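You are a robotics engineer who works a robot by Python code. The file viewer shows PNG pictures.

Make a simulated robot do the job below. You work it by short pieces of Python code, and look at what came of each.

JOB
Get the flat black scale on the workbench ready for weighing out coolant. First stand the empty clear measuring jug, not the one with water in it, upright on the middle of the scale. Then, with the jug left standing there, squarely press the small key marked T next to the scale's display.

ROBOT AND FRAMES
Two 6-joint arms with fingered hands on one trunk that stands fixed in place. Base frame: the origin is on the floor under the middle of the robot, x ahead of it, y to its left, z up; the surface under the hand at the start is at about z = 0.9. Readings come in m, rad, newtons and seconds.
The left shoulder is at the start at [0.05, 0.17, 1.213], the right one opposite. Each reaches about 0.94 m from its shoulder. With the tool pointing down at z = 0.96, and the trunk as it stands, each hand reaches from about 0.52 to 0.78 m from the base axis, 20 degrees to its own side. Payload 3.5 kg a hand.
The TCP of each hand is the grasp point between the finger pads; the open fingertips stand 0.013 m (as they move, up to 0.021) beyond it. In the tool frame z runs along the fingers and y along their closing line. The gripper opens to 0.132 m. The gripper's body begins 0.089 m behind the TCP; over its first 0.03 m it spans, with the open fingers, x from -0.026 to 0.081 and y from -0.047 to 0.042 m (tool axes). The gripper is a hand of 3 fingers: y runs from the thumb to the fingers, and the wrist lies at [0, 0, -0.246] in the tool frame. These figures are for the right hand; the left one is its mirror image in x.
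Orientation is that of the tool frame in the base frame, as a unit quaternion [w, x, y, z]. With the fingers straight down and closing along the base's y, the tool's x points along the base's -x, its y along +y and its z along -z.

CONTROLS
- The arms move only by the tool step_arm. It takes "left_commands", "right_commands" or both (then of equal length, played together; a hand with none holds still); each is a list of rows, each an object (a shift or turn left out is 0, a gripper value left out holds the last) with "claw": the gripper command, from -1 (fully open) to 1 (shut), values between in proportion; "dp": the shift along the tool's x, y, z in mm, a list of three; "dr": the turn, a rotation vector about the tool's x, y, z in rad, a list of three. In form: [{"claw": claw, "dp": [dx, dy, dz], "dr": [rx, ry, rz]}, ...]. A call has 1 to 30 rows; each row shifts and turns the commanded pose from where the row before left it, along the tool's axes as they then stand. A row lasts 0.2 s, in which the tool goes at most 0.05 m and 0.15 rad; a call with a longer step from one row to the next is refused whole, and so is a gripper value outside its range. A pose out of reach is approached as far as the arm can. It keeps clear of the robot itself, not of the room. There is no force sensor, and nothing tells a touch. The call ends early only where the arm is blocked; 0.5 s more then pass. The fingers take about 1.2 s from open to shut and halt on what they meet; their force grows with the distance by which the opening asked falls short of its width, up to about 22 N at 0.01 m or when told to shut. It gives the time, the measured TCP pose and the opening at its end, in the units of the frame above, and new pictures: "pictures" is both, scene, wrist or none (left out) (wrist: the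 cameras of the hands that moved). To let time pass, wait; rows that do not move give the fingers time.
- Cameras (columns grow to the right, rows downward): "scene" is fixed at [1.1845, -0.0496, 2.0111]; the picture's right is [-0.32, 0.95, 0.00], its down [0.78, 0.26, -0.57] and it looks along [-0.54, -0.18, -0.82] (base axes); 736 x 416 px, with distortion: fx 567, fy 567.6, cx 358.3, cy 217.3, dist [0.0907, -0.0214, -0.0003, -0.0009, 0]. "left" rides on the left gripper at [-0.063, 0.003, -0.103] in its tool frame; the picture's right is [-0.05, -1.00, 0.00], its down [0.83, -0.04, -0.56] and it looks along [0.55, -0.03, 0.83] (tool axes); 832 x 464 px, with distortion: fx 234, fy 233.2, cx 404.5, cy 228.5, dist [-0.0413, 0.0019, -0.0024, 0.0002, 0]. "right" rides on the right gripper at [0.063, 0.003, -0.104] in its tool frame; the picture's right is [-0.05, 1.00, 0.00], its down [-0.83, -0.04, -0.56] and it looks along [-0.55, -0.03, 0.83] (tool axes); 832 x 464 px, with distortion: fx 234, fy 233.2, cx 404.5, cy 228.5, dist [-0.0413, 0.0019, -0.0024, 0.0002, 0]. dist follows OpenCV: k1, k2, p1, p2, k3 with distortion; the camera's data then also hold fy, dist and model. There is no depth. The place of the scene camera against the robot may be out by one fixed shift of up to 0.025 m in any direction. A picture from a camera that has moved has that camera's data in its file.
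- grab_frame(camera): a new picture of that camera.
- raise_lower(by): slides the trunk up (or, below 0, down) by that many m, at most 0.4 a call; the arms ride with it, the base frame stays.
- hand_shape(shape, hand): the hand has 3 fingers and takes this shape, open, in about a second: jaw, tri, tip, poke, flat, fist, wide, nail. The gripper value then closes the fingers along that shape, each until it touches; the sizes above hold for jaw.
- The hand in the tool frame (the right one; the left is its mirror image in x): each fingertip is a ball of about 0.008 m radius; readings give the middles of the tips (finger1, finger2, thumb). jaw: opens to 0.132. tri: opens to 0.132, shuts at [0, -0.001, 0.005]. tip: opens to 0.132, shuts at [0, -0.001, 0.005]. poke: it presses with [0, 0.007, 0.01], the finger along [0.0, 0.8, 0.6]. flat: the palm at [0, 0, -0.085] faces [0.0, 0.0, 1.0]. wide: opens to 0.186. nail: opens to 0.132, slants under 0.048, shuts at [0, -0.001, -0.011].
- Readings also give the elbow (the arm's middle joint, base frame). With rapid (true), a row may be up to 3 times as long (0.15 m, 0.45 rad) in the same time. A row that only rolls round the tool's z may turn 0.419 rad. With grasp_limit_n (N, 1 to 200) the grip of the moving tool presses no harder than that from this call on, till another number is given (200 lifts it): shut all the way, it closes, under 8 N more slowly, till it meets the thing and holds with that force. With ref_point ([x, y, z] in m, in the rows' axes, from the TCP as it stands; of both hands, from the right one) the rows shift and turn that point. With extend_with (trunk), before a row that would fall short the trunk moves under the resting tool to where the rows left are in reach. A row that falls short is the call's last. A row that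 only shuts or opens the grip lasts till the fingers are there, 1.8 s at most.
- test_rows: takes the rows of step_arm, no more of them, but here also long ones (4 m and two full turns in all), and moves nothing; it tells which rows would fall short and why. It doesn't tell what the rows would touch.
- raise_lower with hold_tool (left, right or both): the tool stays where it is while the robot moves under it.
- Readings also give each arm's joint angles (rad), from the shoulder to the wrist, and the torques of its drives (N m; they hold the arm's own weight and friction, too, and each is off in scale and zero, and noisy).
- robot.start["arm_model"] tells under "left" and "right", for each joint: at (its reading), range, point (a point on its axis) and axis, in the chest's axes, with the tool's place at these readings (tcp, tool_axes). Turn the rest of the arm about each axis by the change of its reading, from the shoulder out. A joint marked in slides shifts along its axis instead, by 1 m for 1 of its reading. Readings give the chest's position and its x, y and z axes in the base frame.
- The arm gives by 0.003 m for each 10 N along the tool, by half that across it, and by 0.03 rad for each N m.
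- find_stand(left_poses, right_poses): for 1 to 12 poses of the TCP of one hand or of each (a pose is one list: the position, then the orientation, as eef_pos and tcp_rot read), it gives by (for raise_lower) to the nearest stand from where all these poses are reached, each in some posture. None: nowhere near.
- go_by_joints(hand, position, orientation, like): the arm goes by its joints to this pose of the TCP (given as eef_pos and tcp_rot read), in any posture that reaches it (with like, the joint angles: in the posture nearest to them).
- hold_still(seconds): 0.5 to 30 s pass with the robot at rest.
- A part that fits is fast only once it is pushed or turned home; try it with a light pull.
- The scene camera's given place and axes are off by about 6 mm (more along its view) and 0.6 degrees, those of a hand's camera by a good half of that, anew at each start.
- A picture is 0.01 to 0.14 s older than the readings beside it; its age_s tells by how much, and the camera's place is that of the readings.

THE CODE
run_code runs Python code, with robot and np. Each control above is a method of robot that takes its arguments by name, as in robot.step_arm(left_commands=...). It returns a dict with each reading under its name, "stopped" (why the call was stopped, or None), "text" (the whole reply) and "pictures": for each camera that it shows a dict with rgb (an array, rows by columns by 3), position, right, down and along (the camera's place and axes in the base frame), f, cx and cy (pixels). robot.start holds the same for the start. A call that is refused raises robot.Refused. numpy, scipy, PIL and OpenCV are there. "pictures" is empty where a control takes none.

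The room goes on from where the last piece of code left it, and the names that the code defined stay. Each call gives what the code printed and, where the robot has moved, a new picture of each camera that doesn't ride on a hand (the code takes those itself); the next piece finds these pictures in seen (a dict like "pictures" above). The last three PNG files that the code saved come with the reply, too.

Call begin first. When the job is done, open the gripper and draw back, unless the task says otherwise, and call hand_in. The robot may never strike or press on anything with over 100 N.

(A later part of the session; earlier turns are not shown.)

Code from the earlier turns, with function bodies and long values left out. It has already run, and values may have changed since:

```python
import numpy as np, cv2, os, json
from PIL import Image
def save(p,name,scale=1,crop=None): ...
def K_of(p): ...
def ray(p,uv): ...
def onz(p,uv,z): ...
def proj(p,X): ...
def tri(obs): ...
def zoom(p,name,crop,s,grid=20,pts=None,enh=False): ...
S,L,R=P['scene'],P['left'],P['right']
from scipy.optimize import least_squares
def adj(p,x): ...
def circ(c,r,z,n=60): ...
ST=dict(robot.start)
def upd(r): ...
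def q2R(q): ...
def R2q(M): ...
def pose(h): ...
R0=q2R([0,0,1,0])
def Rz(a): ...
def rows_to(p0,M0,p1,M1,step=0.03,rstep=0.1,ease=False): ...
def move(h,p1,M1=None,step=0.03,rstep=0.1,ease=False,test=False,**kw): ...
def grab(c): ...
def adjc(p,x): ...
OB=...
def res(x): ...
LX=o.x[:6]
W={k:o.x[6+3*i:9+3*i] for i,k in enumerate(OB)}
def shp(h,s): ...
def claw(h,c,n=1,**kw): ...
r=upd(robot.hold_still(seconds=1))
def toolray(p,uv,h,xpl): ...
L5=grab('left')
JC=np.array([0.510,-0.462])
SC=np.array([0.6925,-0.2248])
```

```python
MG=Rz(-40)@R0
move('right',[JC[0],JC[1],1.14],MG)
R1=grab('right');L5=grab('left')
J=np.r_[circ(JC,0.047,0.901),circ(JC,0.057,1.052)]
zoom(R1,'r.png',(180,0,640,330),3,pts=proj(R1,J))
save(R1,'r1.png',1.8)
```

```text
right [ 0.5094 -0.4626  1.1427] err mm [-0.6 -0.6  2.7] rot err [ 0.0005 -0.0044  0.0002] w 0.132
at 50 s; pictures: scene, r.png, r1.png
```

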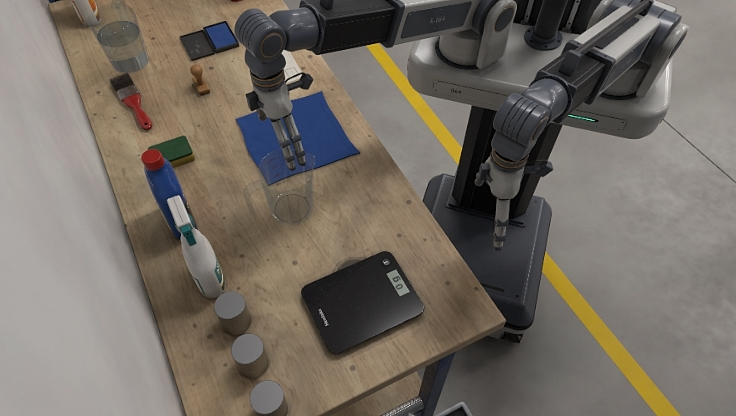

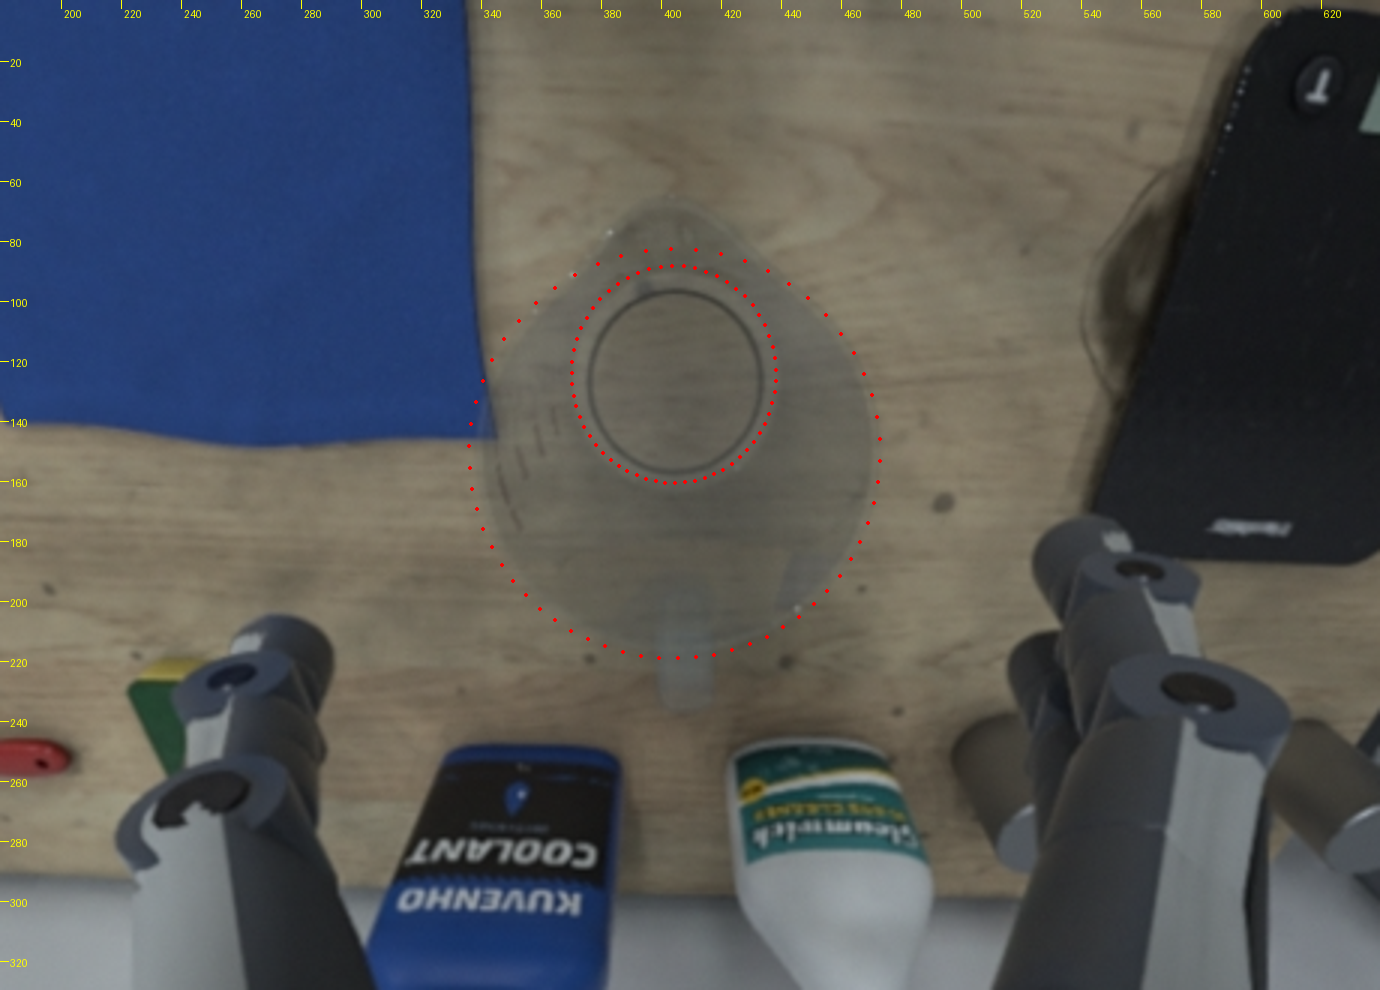

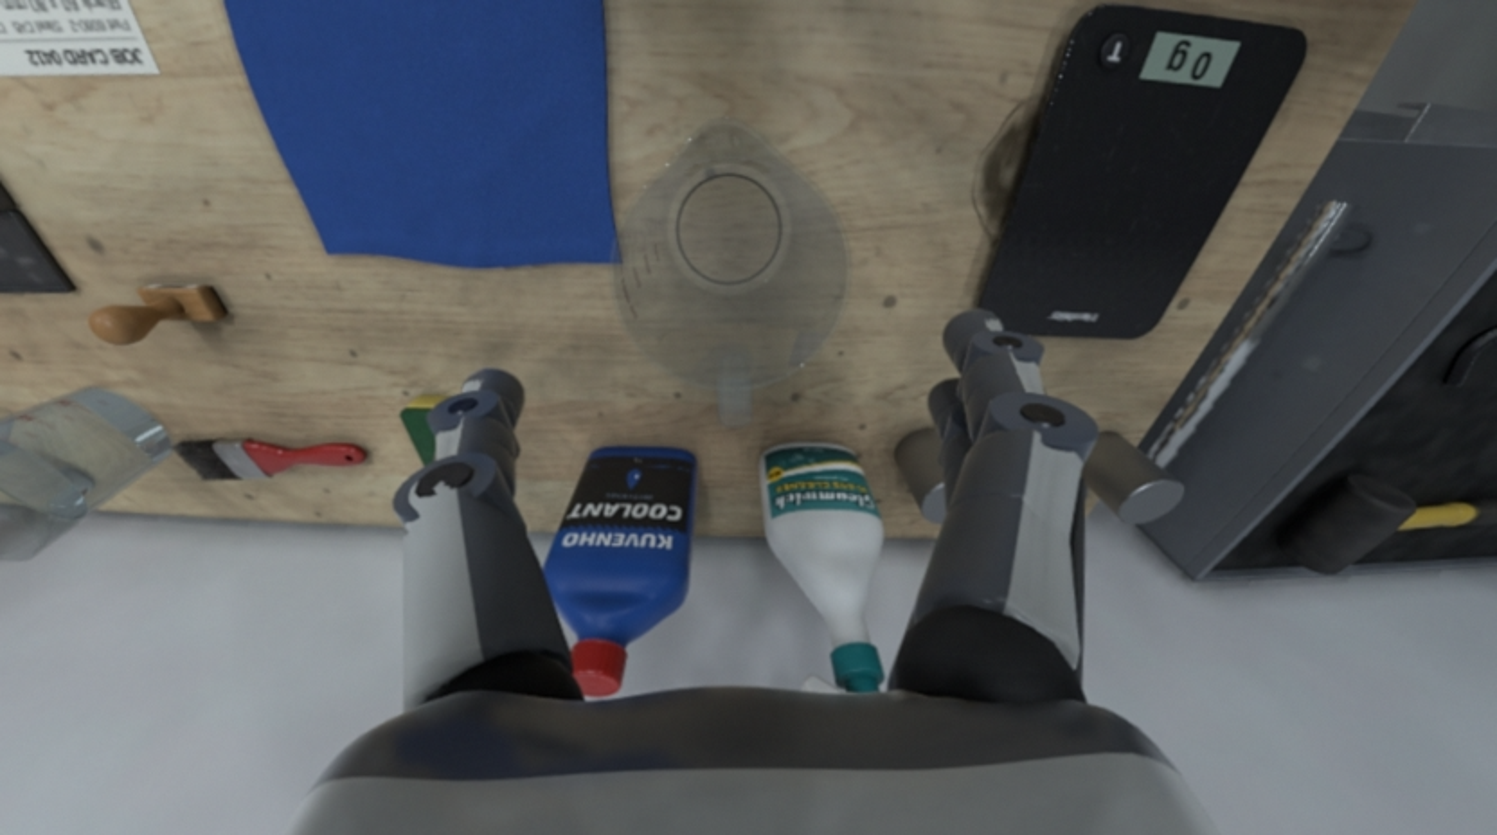

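```python
OB2={k:[('l',p,uv) for p,uv in v] for k,v in OB.items()}
OB2['kA']=[x for x in OB2['kA']]
for k,uv in {'T':(619.3,28.3),'BR':(642.8,16.7),'BL':(689,22.3),'TL':(678.4,47.8),'TR':(632.3,42.8),'kA':(493.8,166.8)}.items():OB2[k].append(('r',R1,uv))
for k,uv in {'kA':(461.8,215.2),'kB':(579.6,141.2),'kC':(613,135.8),'BL':(592,212.5)}.items():OB2[k].append(('r',R,uv))
OB2['jb']=[('l',L,(643,166.5)),('r',R,(433,150.5)),('r',R1,(404.8,127.5))]
W['jb']=np.array([.51,-.462,.903])
tR,MR=pose('right');tL,ML=pose('left')
FT=[('r',R1,tR+MR@[0,-0.075,0.004],(274,220.5)),('r',R1,tR+MR@[0.012,0.074,0.005],(541,188)),
    ('l',L5,tL+ML@[0,-0.075,0.004],(543.5,218.5)),('l',L5,tL+ML@[-0.012,0.074,0.005],(248,183.5))]
for c,p,X,uv in FT:print(c,proj(p,X),proj(adjc(p,LX),X),uv)
def res(x):
    cx={'l':x[:6],'r':x[6:12]}
    r=[x[:3]/0.003,x[3:6]/0.006,x[6:9]/0.003,x[9:12]/0.006]
    for i,(k,v) in enumerate(OB2.items()):
        for c,p,uv in v:r.append((proj(adjc(p,cx[c]),x[12+3*i:15+3*i])[0]-uv)/0.7)
    for c,p,X,uv in FT:r.append((proj(adjc(p,cx[c]),X)[0]-uv)/2.5)
    return np.concatenate(r)
o=least_squares(res,np.r_[np.zeros(12),np.ravel([W[k] for k in OB2])]);LX2=o.x[:6];RX=o.x[6:12];print(np.round(LX2,4),np.round(RX,4),np.std(o.fun),np.round(o.fun[-8:]*2.5,1))
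W2={k:o.x[12+3*i:15+3*i] for i,k in enumerate(OB2)}
for k in W2:print(k,np.round(W2[k],4))
JC=W2['jb'][:2]
J=np.r_[circ(JC,0.047,0.901),circ(JC,0.056,1.052)]
zoom(R1,'r.png',(310,40,500,250),5,pts=proj(adjc(R1,RX),J),enh=True)
zoom(L,'l.png',(600,110,832,260),6,pts=proj(adjc(L,LX2),J))
```

```text
r [[266.39405138 218.50100762]] [[255.32008347 209.16603726]] (274, 220.5)
r [[548.6336684  184.48944585]] [[544.97057407 175.9746388 ]] (541, 188)
l [[539.56920636 222.08773033]] [[535.80874487 215.57847116]] (543.5, 218.5)
l [[260.57176908 188.41038304]] [[248.84878908 177.76690642]] (248, 183.5)
[ 0.0047  0.0019  0.0063 -0.0007 -0.005  -0.0085] [ 0.0004 -0.0001 -0.0047  0.0012  0.      0.0057] 0.689285365886762 [-3.5 -0.5  1.2 -2.2 -4.1  0.7 -2.6 -2.4]
BL [ 0.6453 -0.1341  0.9161]
TL [ 0.6624 -0.1514  0.917 ]
TR [ 0.6199 -0.1944  0.9158]
BR [ 0.6026 -0.1772  0.9161]
T [ 0.5939 -0.2036  0.918 ]
kB [ 0.5036 -0.1972  0.8968]
kC [ 0.4969 -0.1376  0.8967]
kD [ 0.5897 -0.0619  0.8971]
kA [ 0.6462 -0.3978  0.8983]
jb [ 0.5111 -0.4603  0.8953]
at 50 s; pictures: r.png, l.png
```

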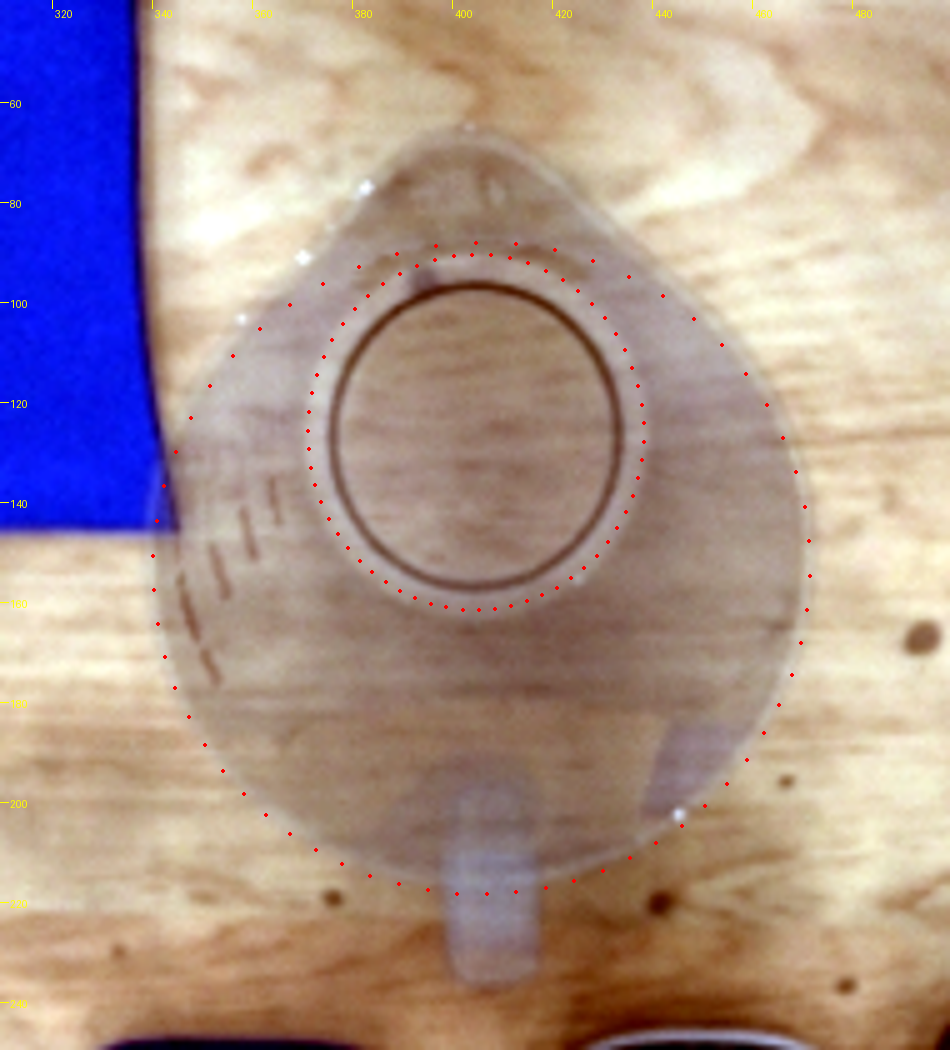

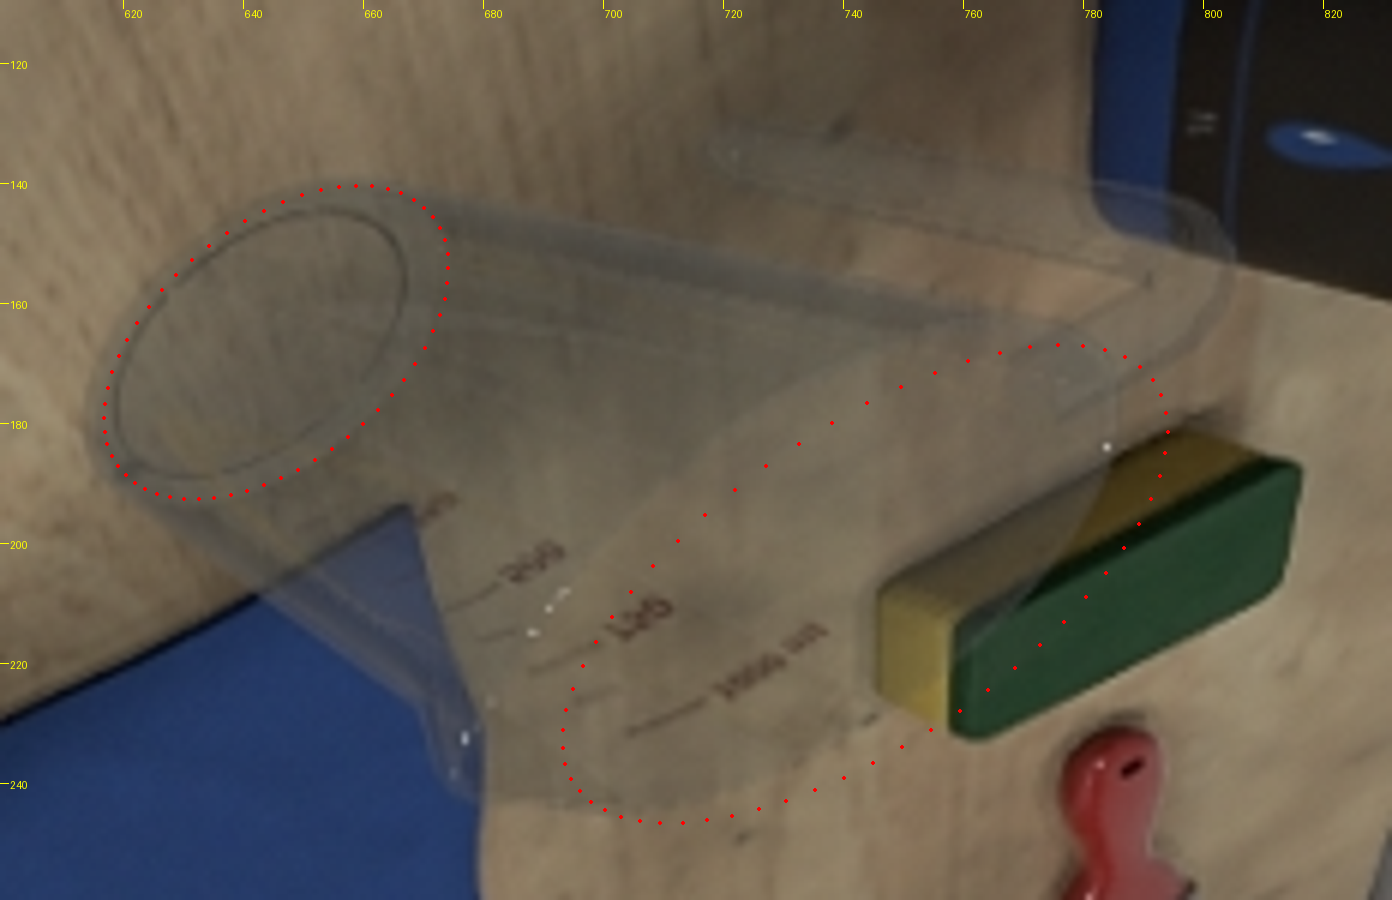

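```python
JC=np.array([0.5103,-0.4603])
move('right',[JC[0],JC[1],1.07],MG,step=0.02)
R2=grab('right');L6=grab('left')
J=np.r_[circ(JC,0.047,0.898),circ(JC,0.0575,1.047)]
zoom(R2,'r.png',(200,40,620,330),3.3,pts=proj(adjc(R2,RX),J),enh=True)
zoom(L6,'l.png',(240,280,420,464),5,pts=proj(adjc(L6,LX2),J))
```

```text
right [ 0.5119 -0.4599  1.0701] err mm [1.6 0.4 0.1] rot err [-0.001   0.0089  0.0021] w 0.132
at 51 s; pictures: scene, r.png, l.png
```

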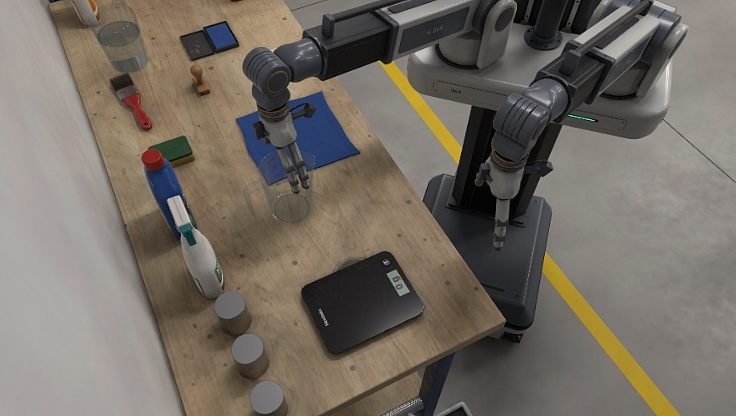

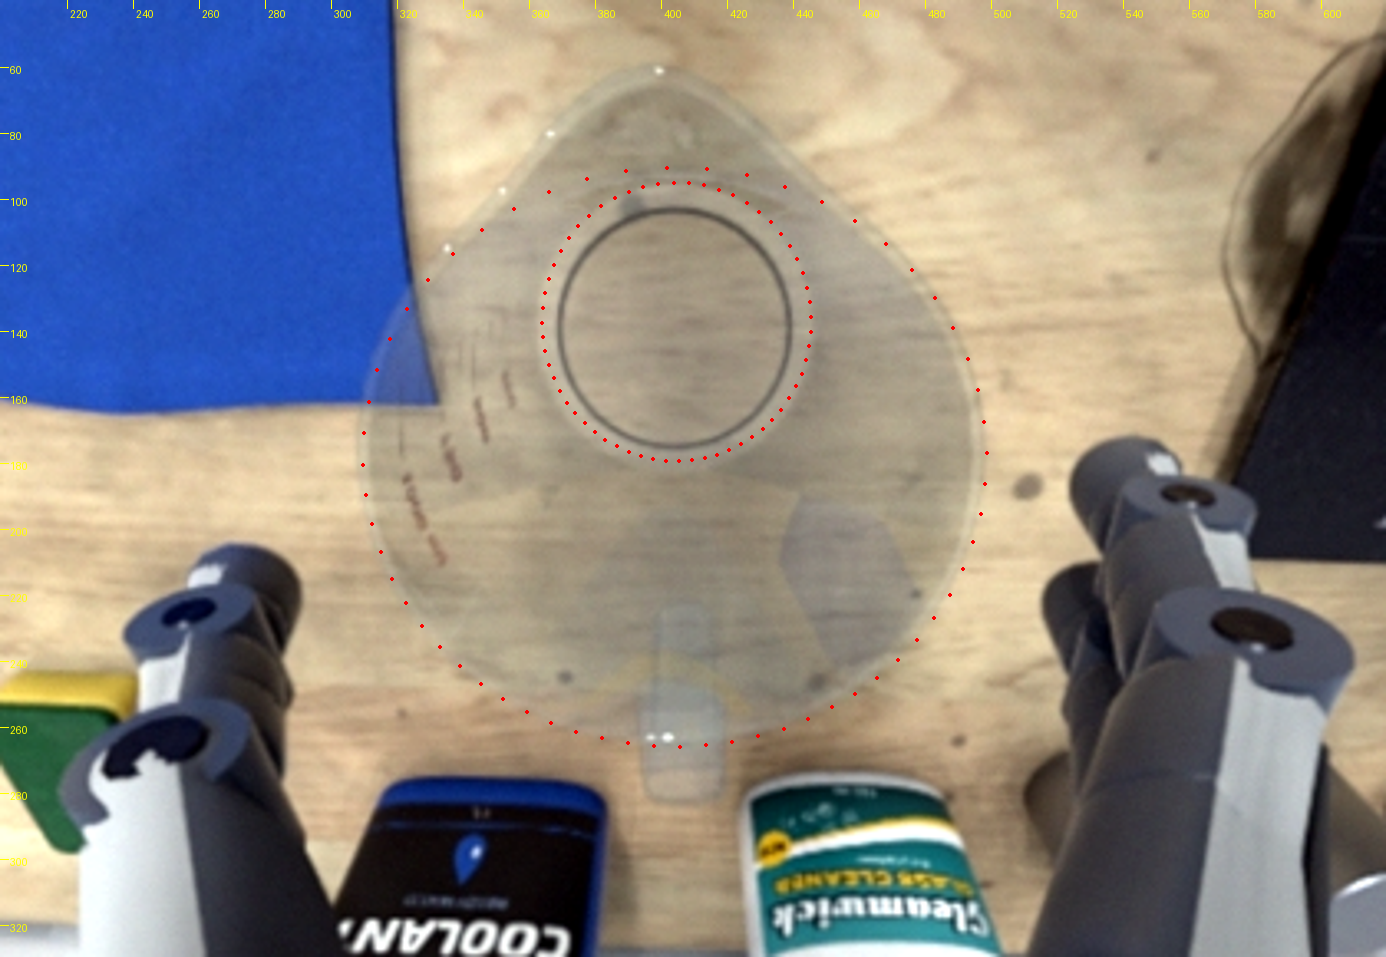

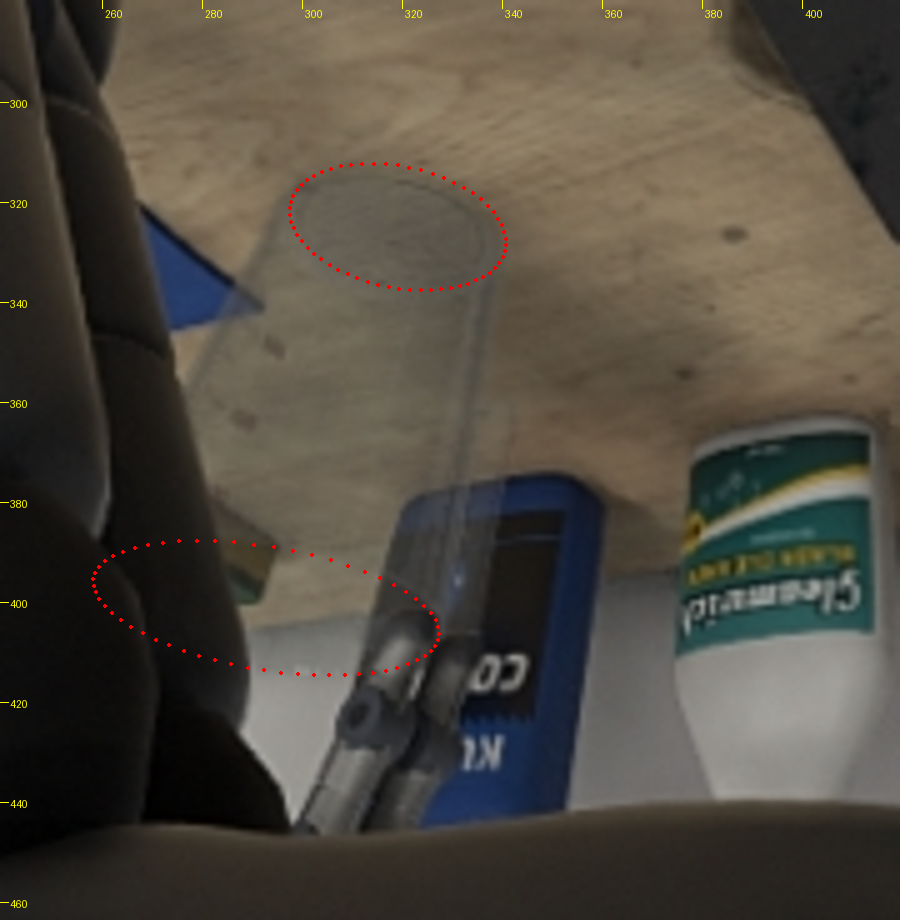

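```python
move('right',[JC[0]-0.0005,JC[1]-0.0005,1.032],MG,step=0.008)
R3=grab('right');s=grab('scene')
zoom(R3,'r.png',(200,40,620,350),3.2,pts=proj(adjc(R3,RX),J),enh=True)
zoom(s,'s.png',(220,90,350,240),6)
```

```text
right [ 0.5084 -0.4608  1.0305] err mm [-1.4  0.  -1.5] rot err [0.0007 0.0019 0.0002] w 0.132
at 53 s; pictures: scene, r.png, s.png
```

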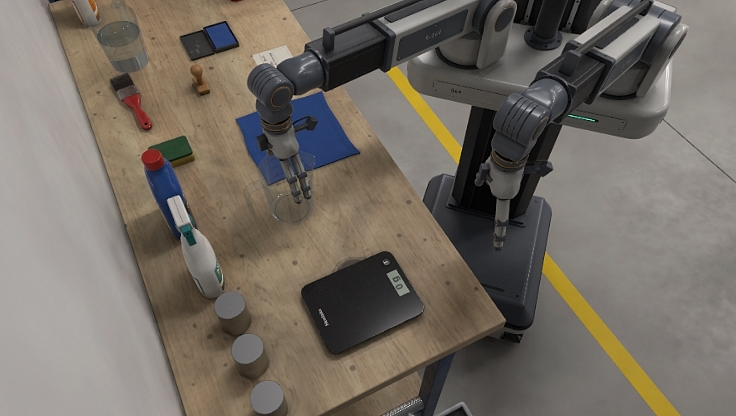

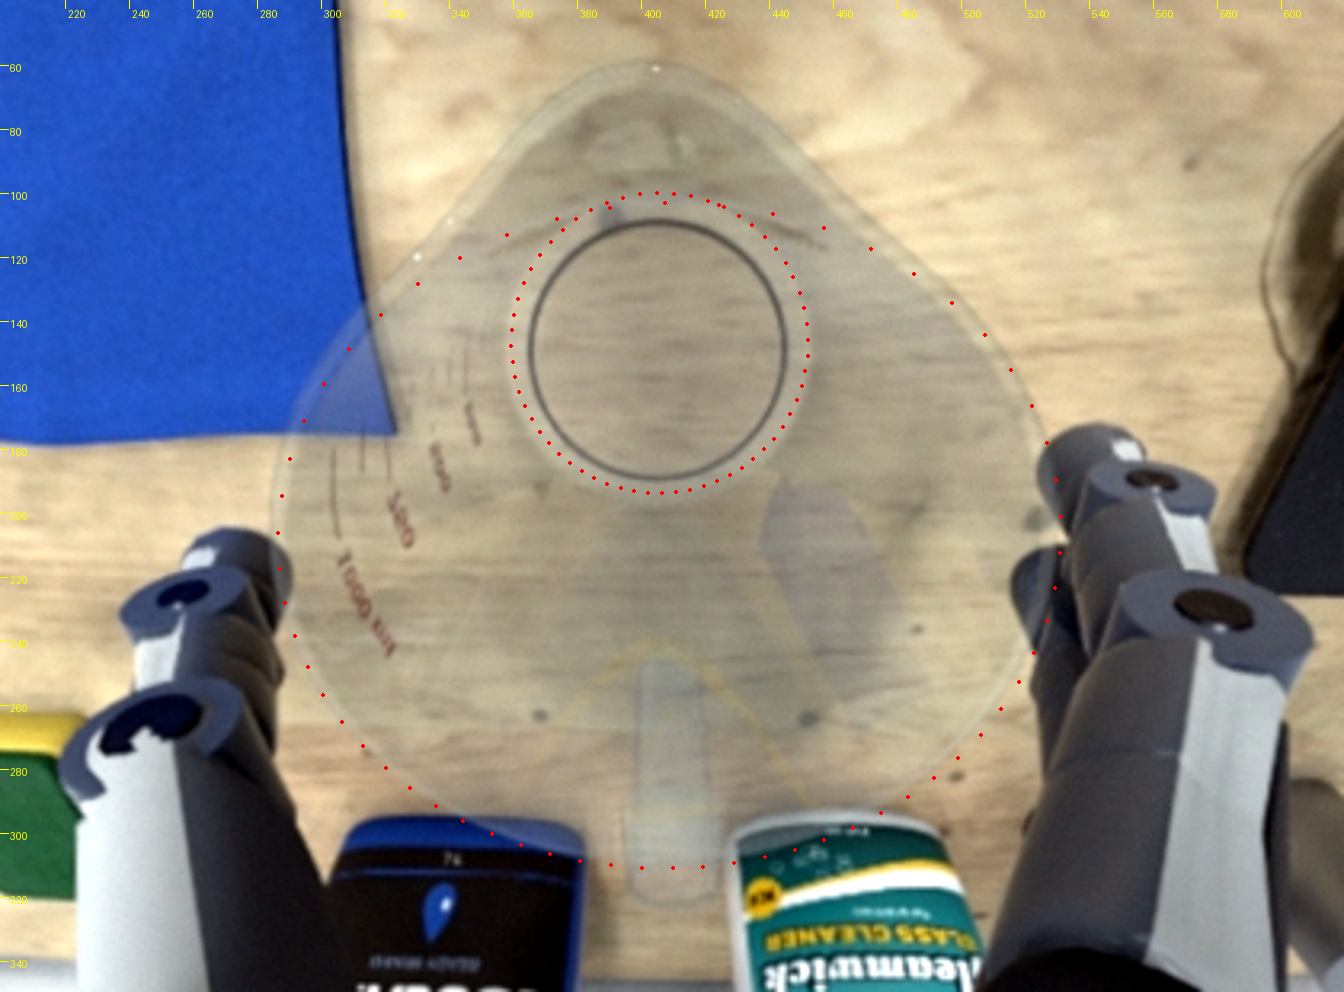

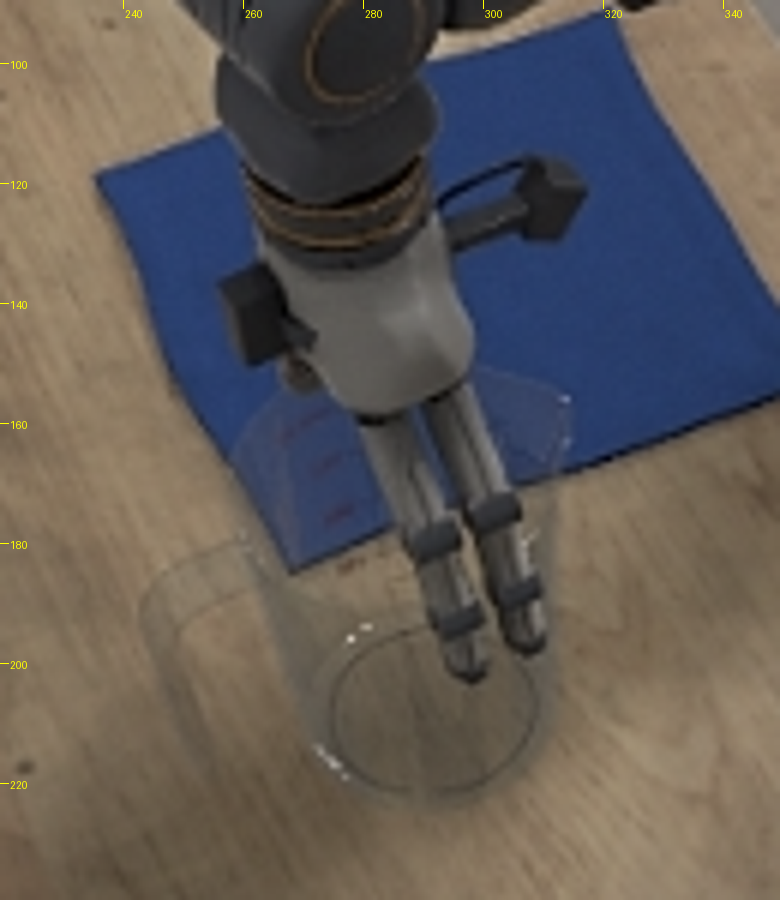

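```python
r=upd(robot.step_arm(right_commands=[{'claw':c} for c in(-0.9,-0.8,-0.7,-0.6,-0.4,1,1)],grasp_limit_n=10))
print(r['right_gripper_width'],r['right_fingertips'],r['right_eef_pos'],r['right_tcp_rot'])
R4=grab('right')
zoom(R4,'r.png',(200,40,620,350),3.2,pts=proj(adjc(R4,RX),J),enh=True)
```

```text
0.1169 [[0.0119, 0.0657, 0.0062], [-0.012, 0.0664, 0.0054], [0.0008, -0.0647, 0.005]] [0.5084, -0.4601, 1.0317] [-0.001, 0.342, 0.94, 0.0]
at 55 s; pictures: scene, r.png
```

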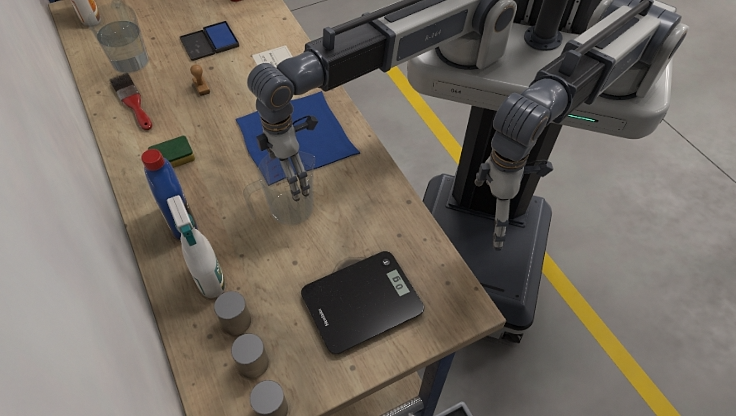

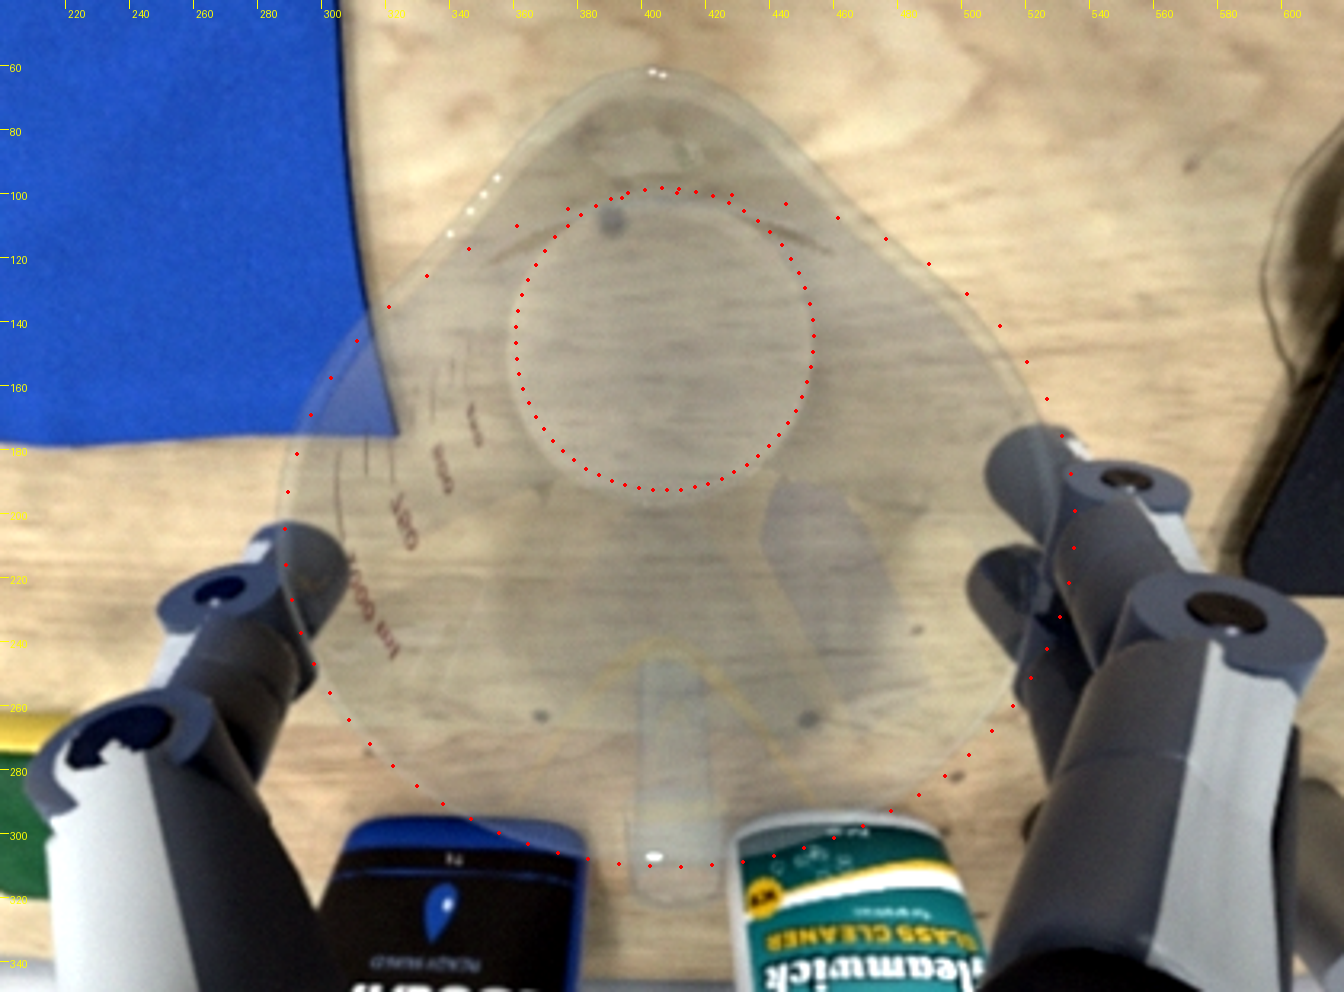

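```python
PG,MGa=pose('right')
move('right',[PG[0],PG[1],PG[2]+0.06],MG,step=0.01,ease=True)
R5=grab('right');L6=grab('left');s=grab('scene')
p,M=pose('right')
Jt=(J-PG)@MGa   # jug model in tool frame
zoom(R5,'r.png',(200,40,620,350),3.2,pts=proj(adjc(R5,RX),Jt@M.T+p),enh=True)
zoom(L6,'l.png',(240,280,420,464),5,pts=proj(adjc(L6,LX2),Jt@M.T+p))
print(ST['right_fingertips'])
```

```text
right [ 0.5081 -0.46    1.09  ] err mm [-0.3  0.1 -1.7] rot err [-0.0009 -0.0082  0.0021] w 0.1169
[[0.0119, 0.0657, 0.0062], [-0.012, 0.0664, 0.0054], [0.0008, -0.0647, 0.005]]
at 57 s; pictures: scene, r.png, l.png
```

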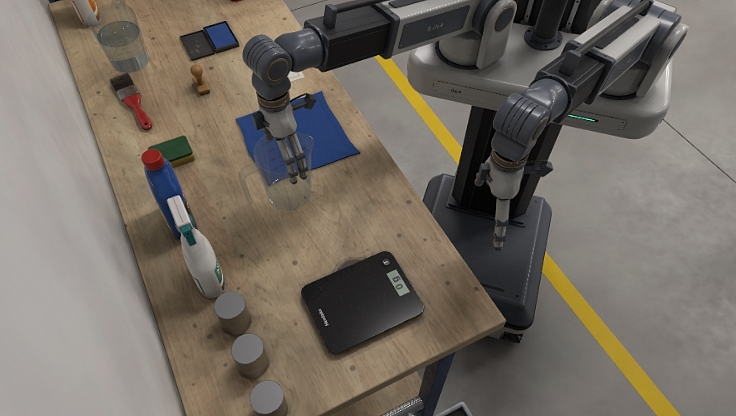

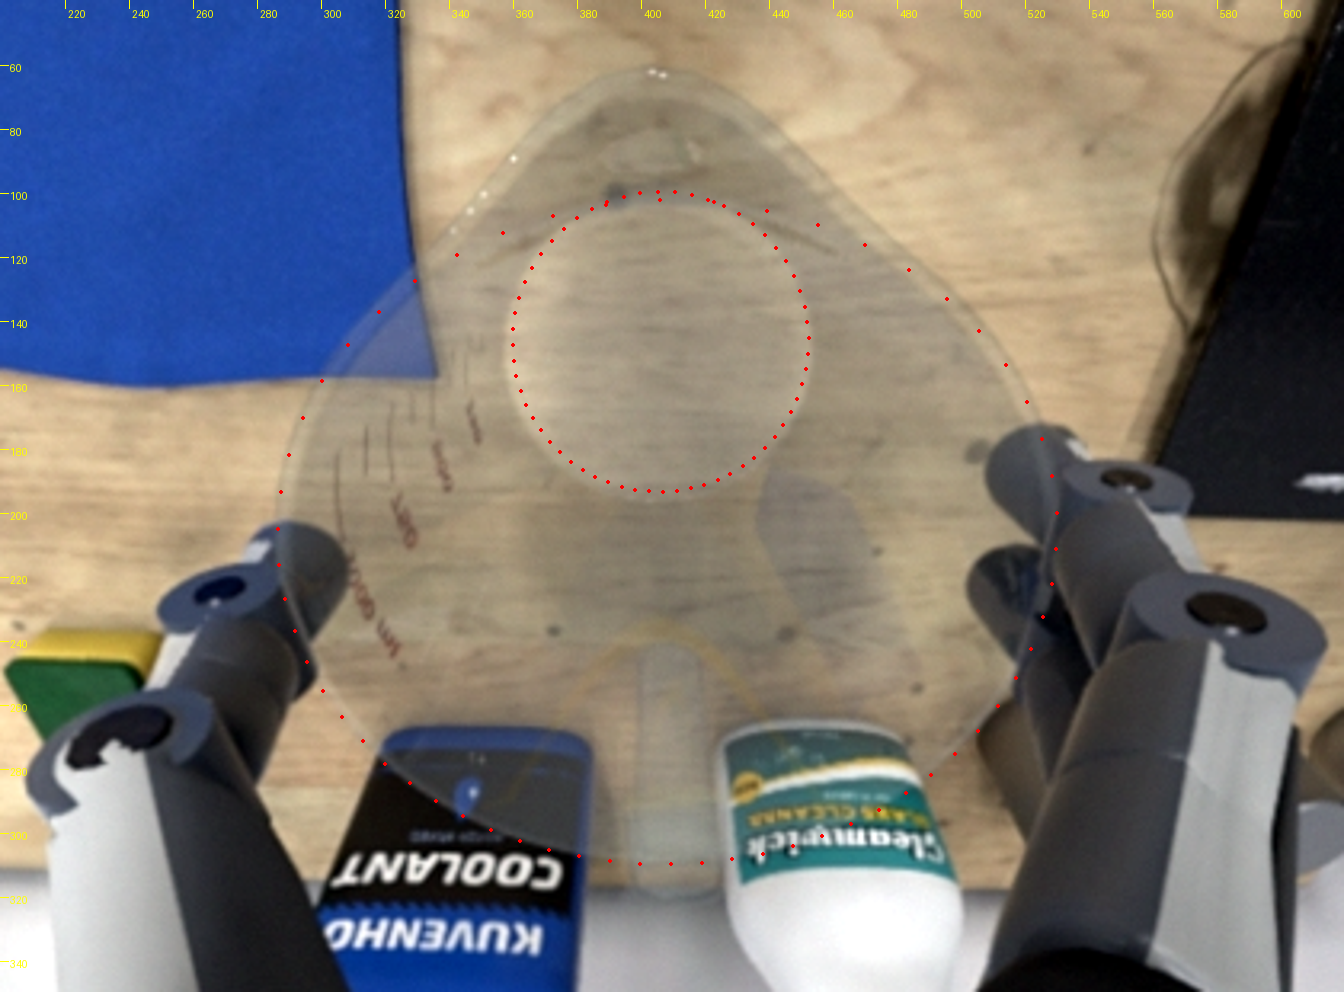

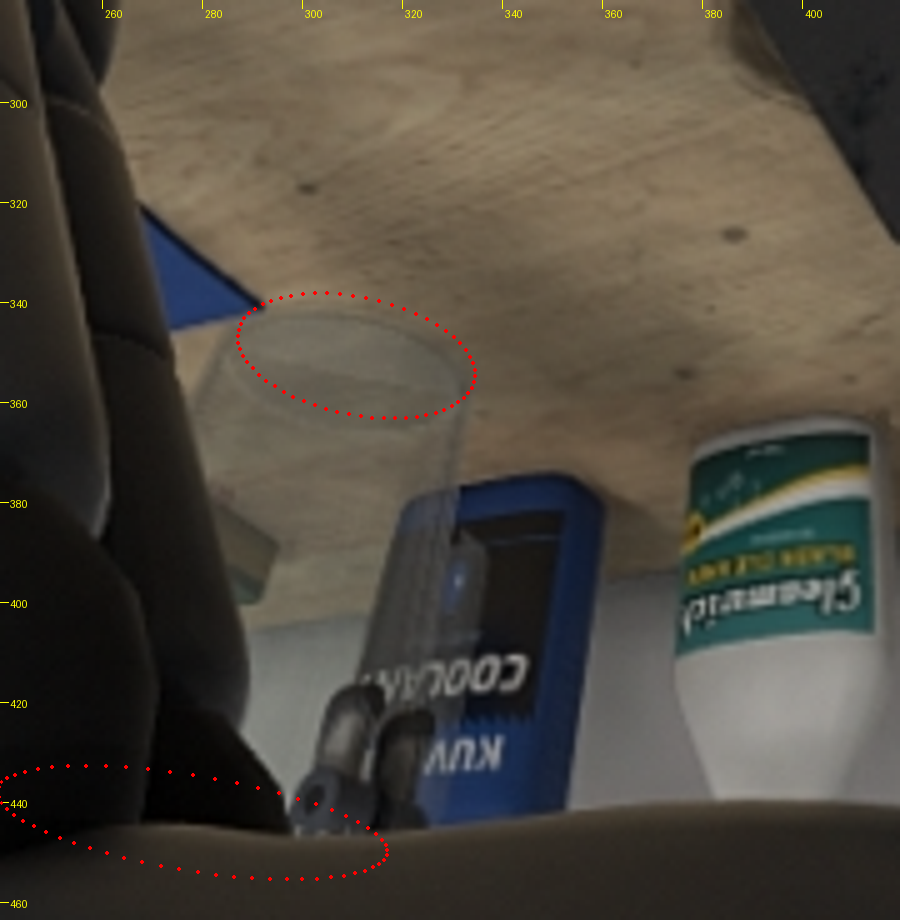

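```python
MP=Rz(-65)@R0
off=MGa.T@(np.r_[JC,PG[2]]-PG);print(off)
TP=np.r_[SC,1.092]-MP@off
r=move('right',TP,MP,test=True)
if 'every row' in r['text']:
    move('right',TP,MP,step=0.025,ease=True)
R6=grab('right');L7=grab('left')
p,M=pose('right')
mark=np.r_[[np.r_[SC,0.917]],circ(SC,0.047,0.917)]
zoom(R6,'r.png',(200,0,620,350),3,pts=proj(adjc(R6,RX),mark),enh=True)
zoom(L7,'l.png',(330,200,580,464),4,pts=proj(adjc(L7,LX2),mark))
```

```text
[-1.58430337e-03  1.06769335e-03 -3.70670571e-06]
every row is in reach
right fingertips at the last pose, as now bent (base frame): [[0.745, -0.187, 1.087], [0.756, -0.208, 1.087], [0.633, -0.252, 1.088]]
right [ 0.6913 -0.2226  1.0938] err mm [0.4 1.2 1.8] rot err [-0.0011 -0.0017  0.0001] w 0.1169
at 62 s; pictures: scene, r.png, l.png
```

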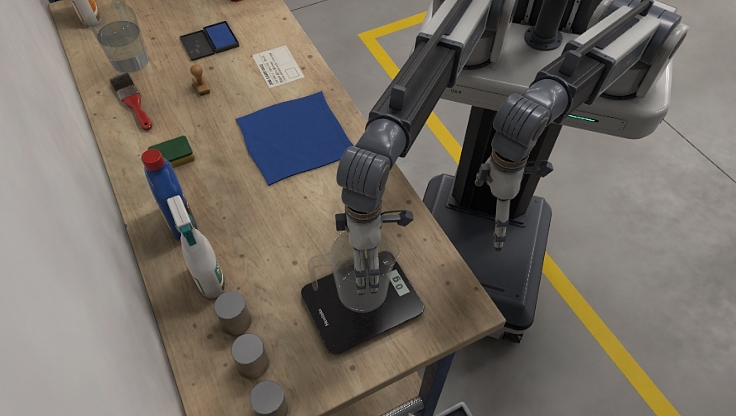

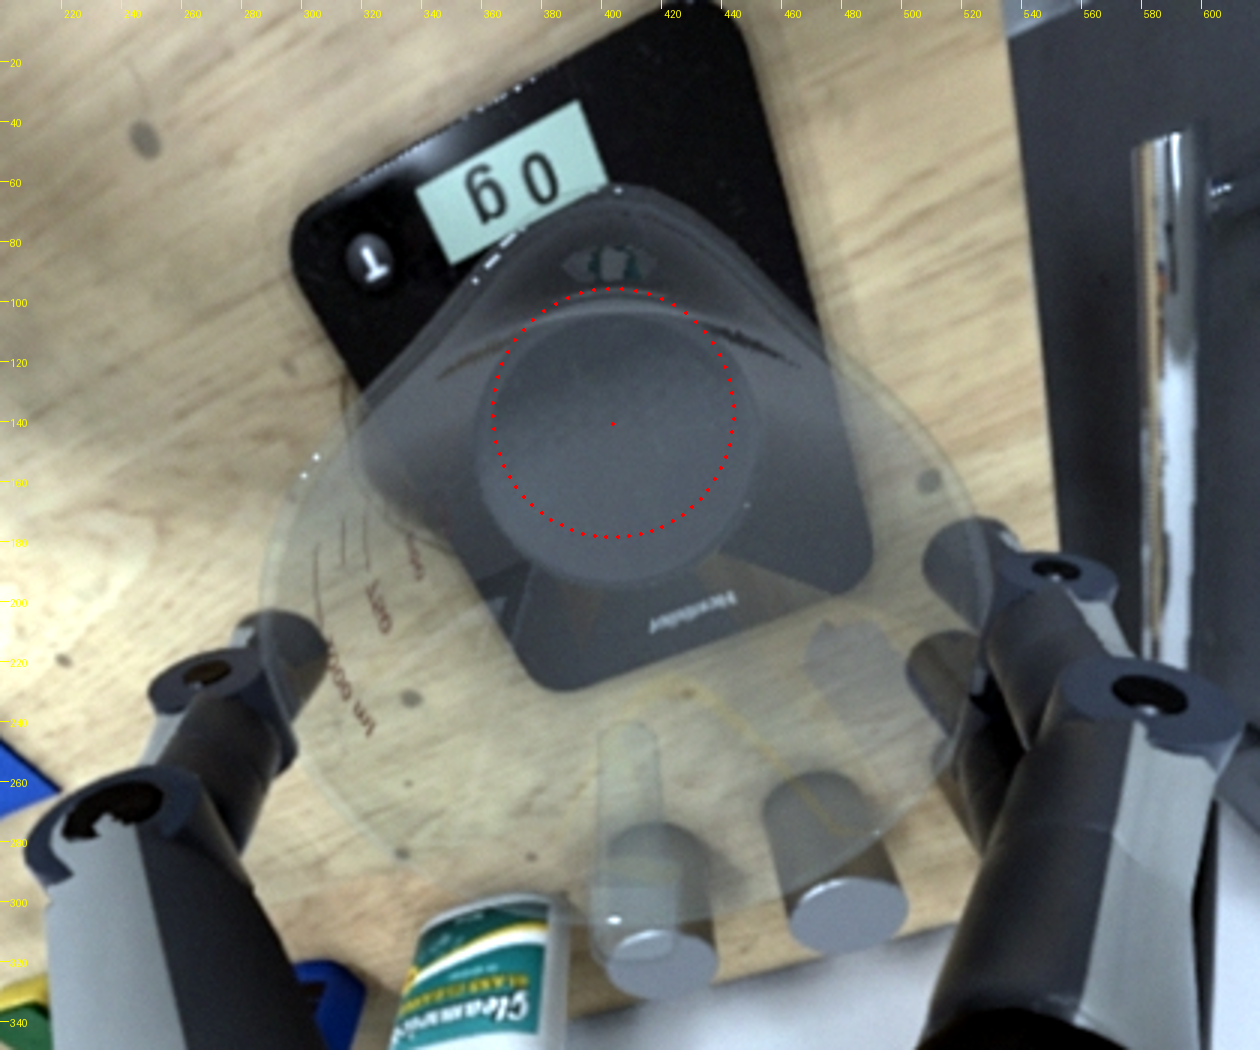

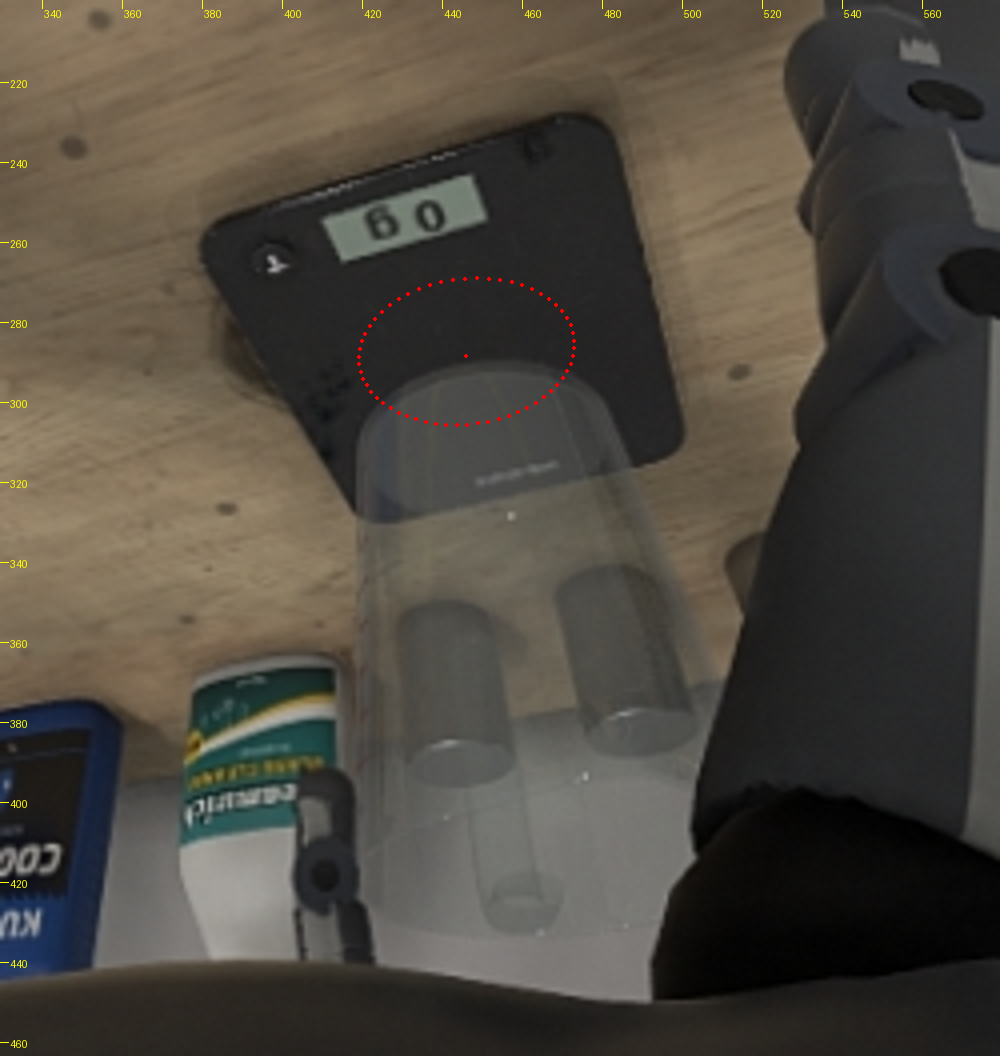

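```python
move('right',[TP[0],TP[1],1.060],MP,step=0.01,ease=True)
def rel(h,dworld,n=1,**kw):
    p,M=pose(h);d=M.T@np.array(dworld)*1000/n
    return upd(robot.step_arm(**{h+'_commands':[{'dp':[float(x) for x in d]}]*n},**kw))
def strip(ims,name,s=4):
    im=Image.fromarray(np.concatenate(ims,1));im.resize((im.width*s,im.height*s),Image.BICUBIC).save(name)
ims=[]
for i in range(3):
    rel('right',[0,0,-0.002]);l=grab('left');ims.append(l['rgb'][225:335,375:505][::-1,::-1]);print(ST['right_eef_pos'],ST['right_joint torques'])
strip(ims,'l.png')
```

```text
right [ 0.6911 -0.2252  1.0592] err mm [ 0.2 -1.4 -0.8] rot err [-0.0011 -0.0017  0.0001] w 0.1169
[0.6909, -0.2253, 1.057] [-0.58, 16.99, 1.02, 5.92, 0.04, 0.04, 0.08]
[0.6901, -0.2252, 1.0536] [-1.05, 17.04, 1.15, 4.64, -0.04, -0.03, 0.16]
[0.6909, -0.2262, 1.053] [-0.57, 17.0, 1.06, 5.17, 0.04, 0.06, 0.08]
at 65 s; pictures: scene, l.png
```

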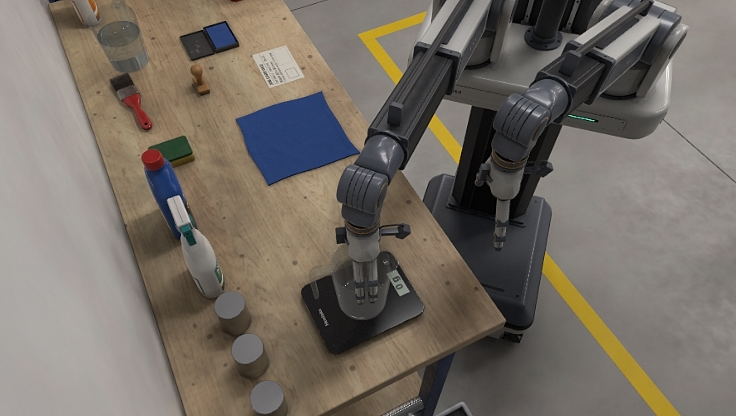

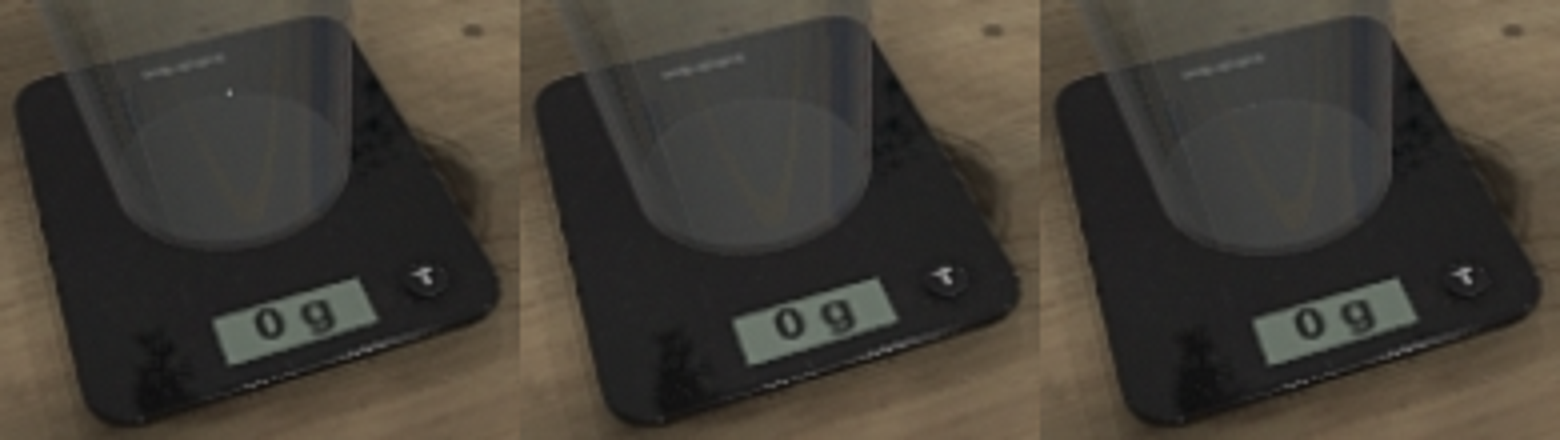

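```python
ims=[]
for i in range(2):
    rel('right',[0,0,-0.002]);l=grab('left');ims.append(l['rgb'][225:335,375:505][::-1,::-1]);print(ST['right_eef_pos'],ST['right_joint torques'],ST['right_fingertips'])
strip(ims,'l.png',5)
```

```text
[0.6916, -0.2249, 1.0517] [-0.86, 16.86, 1.0, 5.14, 0.0, 0.05, 0.11] [[0.0119, 0.0657, 0.0062], [-0.012, 0.0664, 0.0054], [0.0008, -0.0647, 0.005]]
[0.6912, -0.2265, 1.0493] [-0.93, 15.51, 0.97, 5.29, -0.02, 0.11, 0.15] [[0.0119, 0.0657, 0.0062], [-0.012, 0.0664, 0.0054], [0.0008, -0.0647, 0.005]]
at 66 s; pictures: scene, l.png
```

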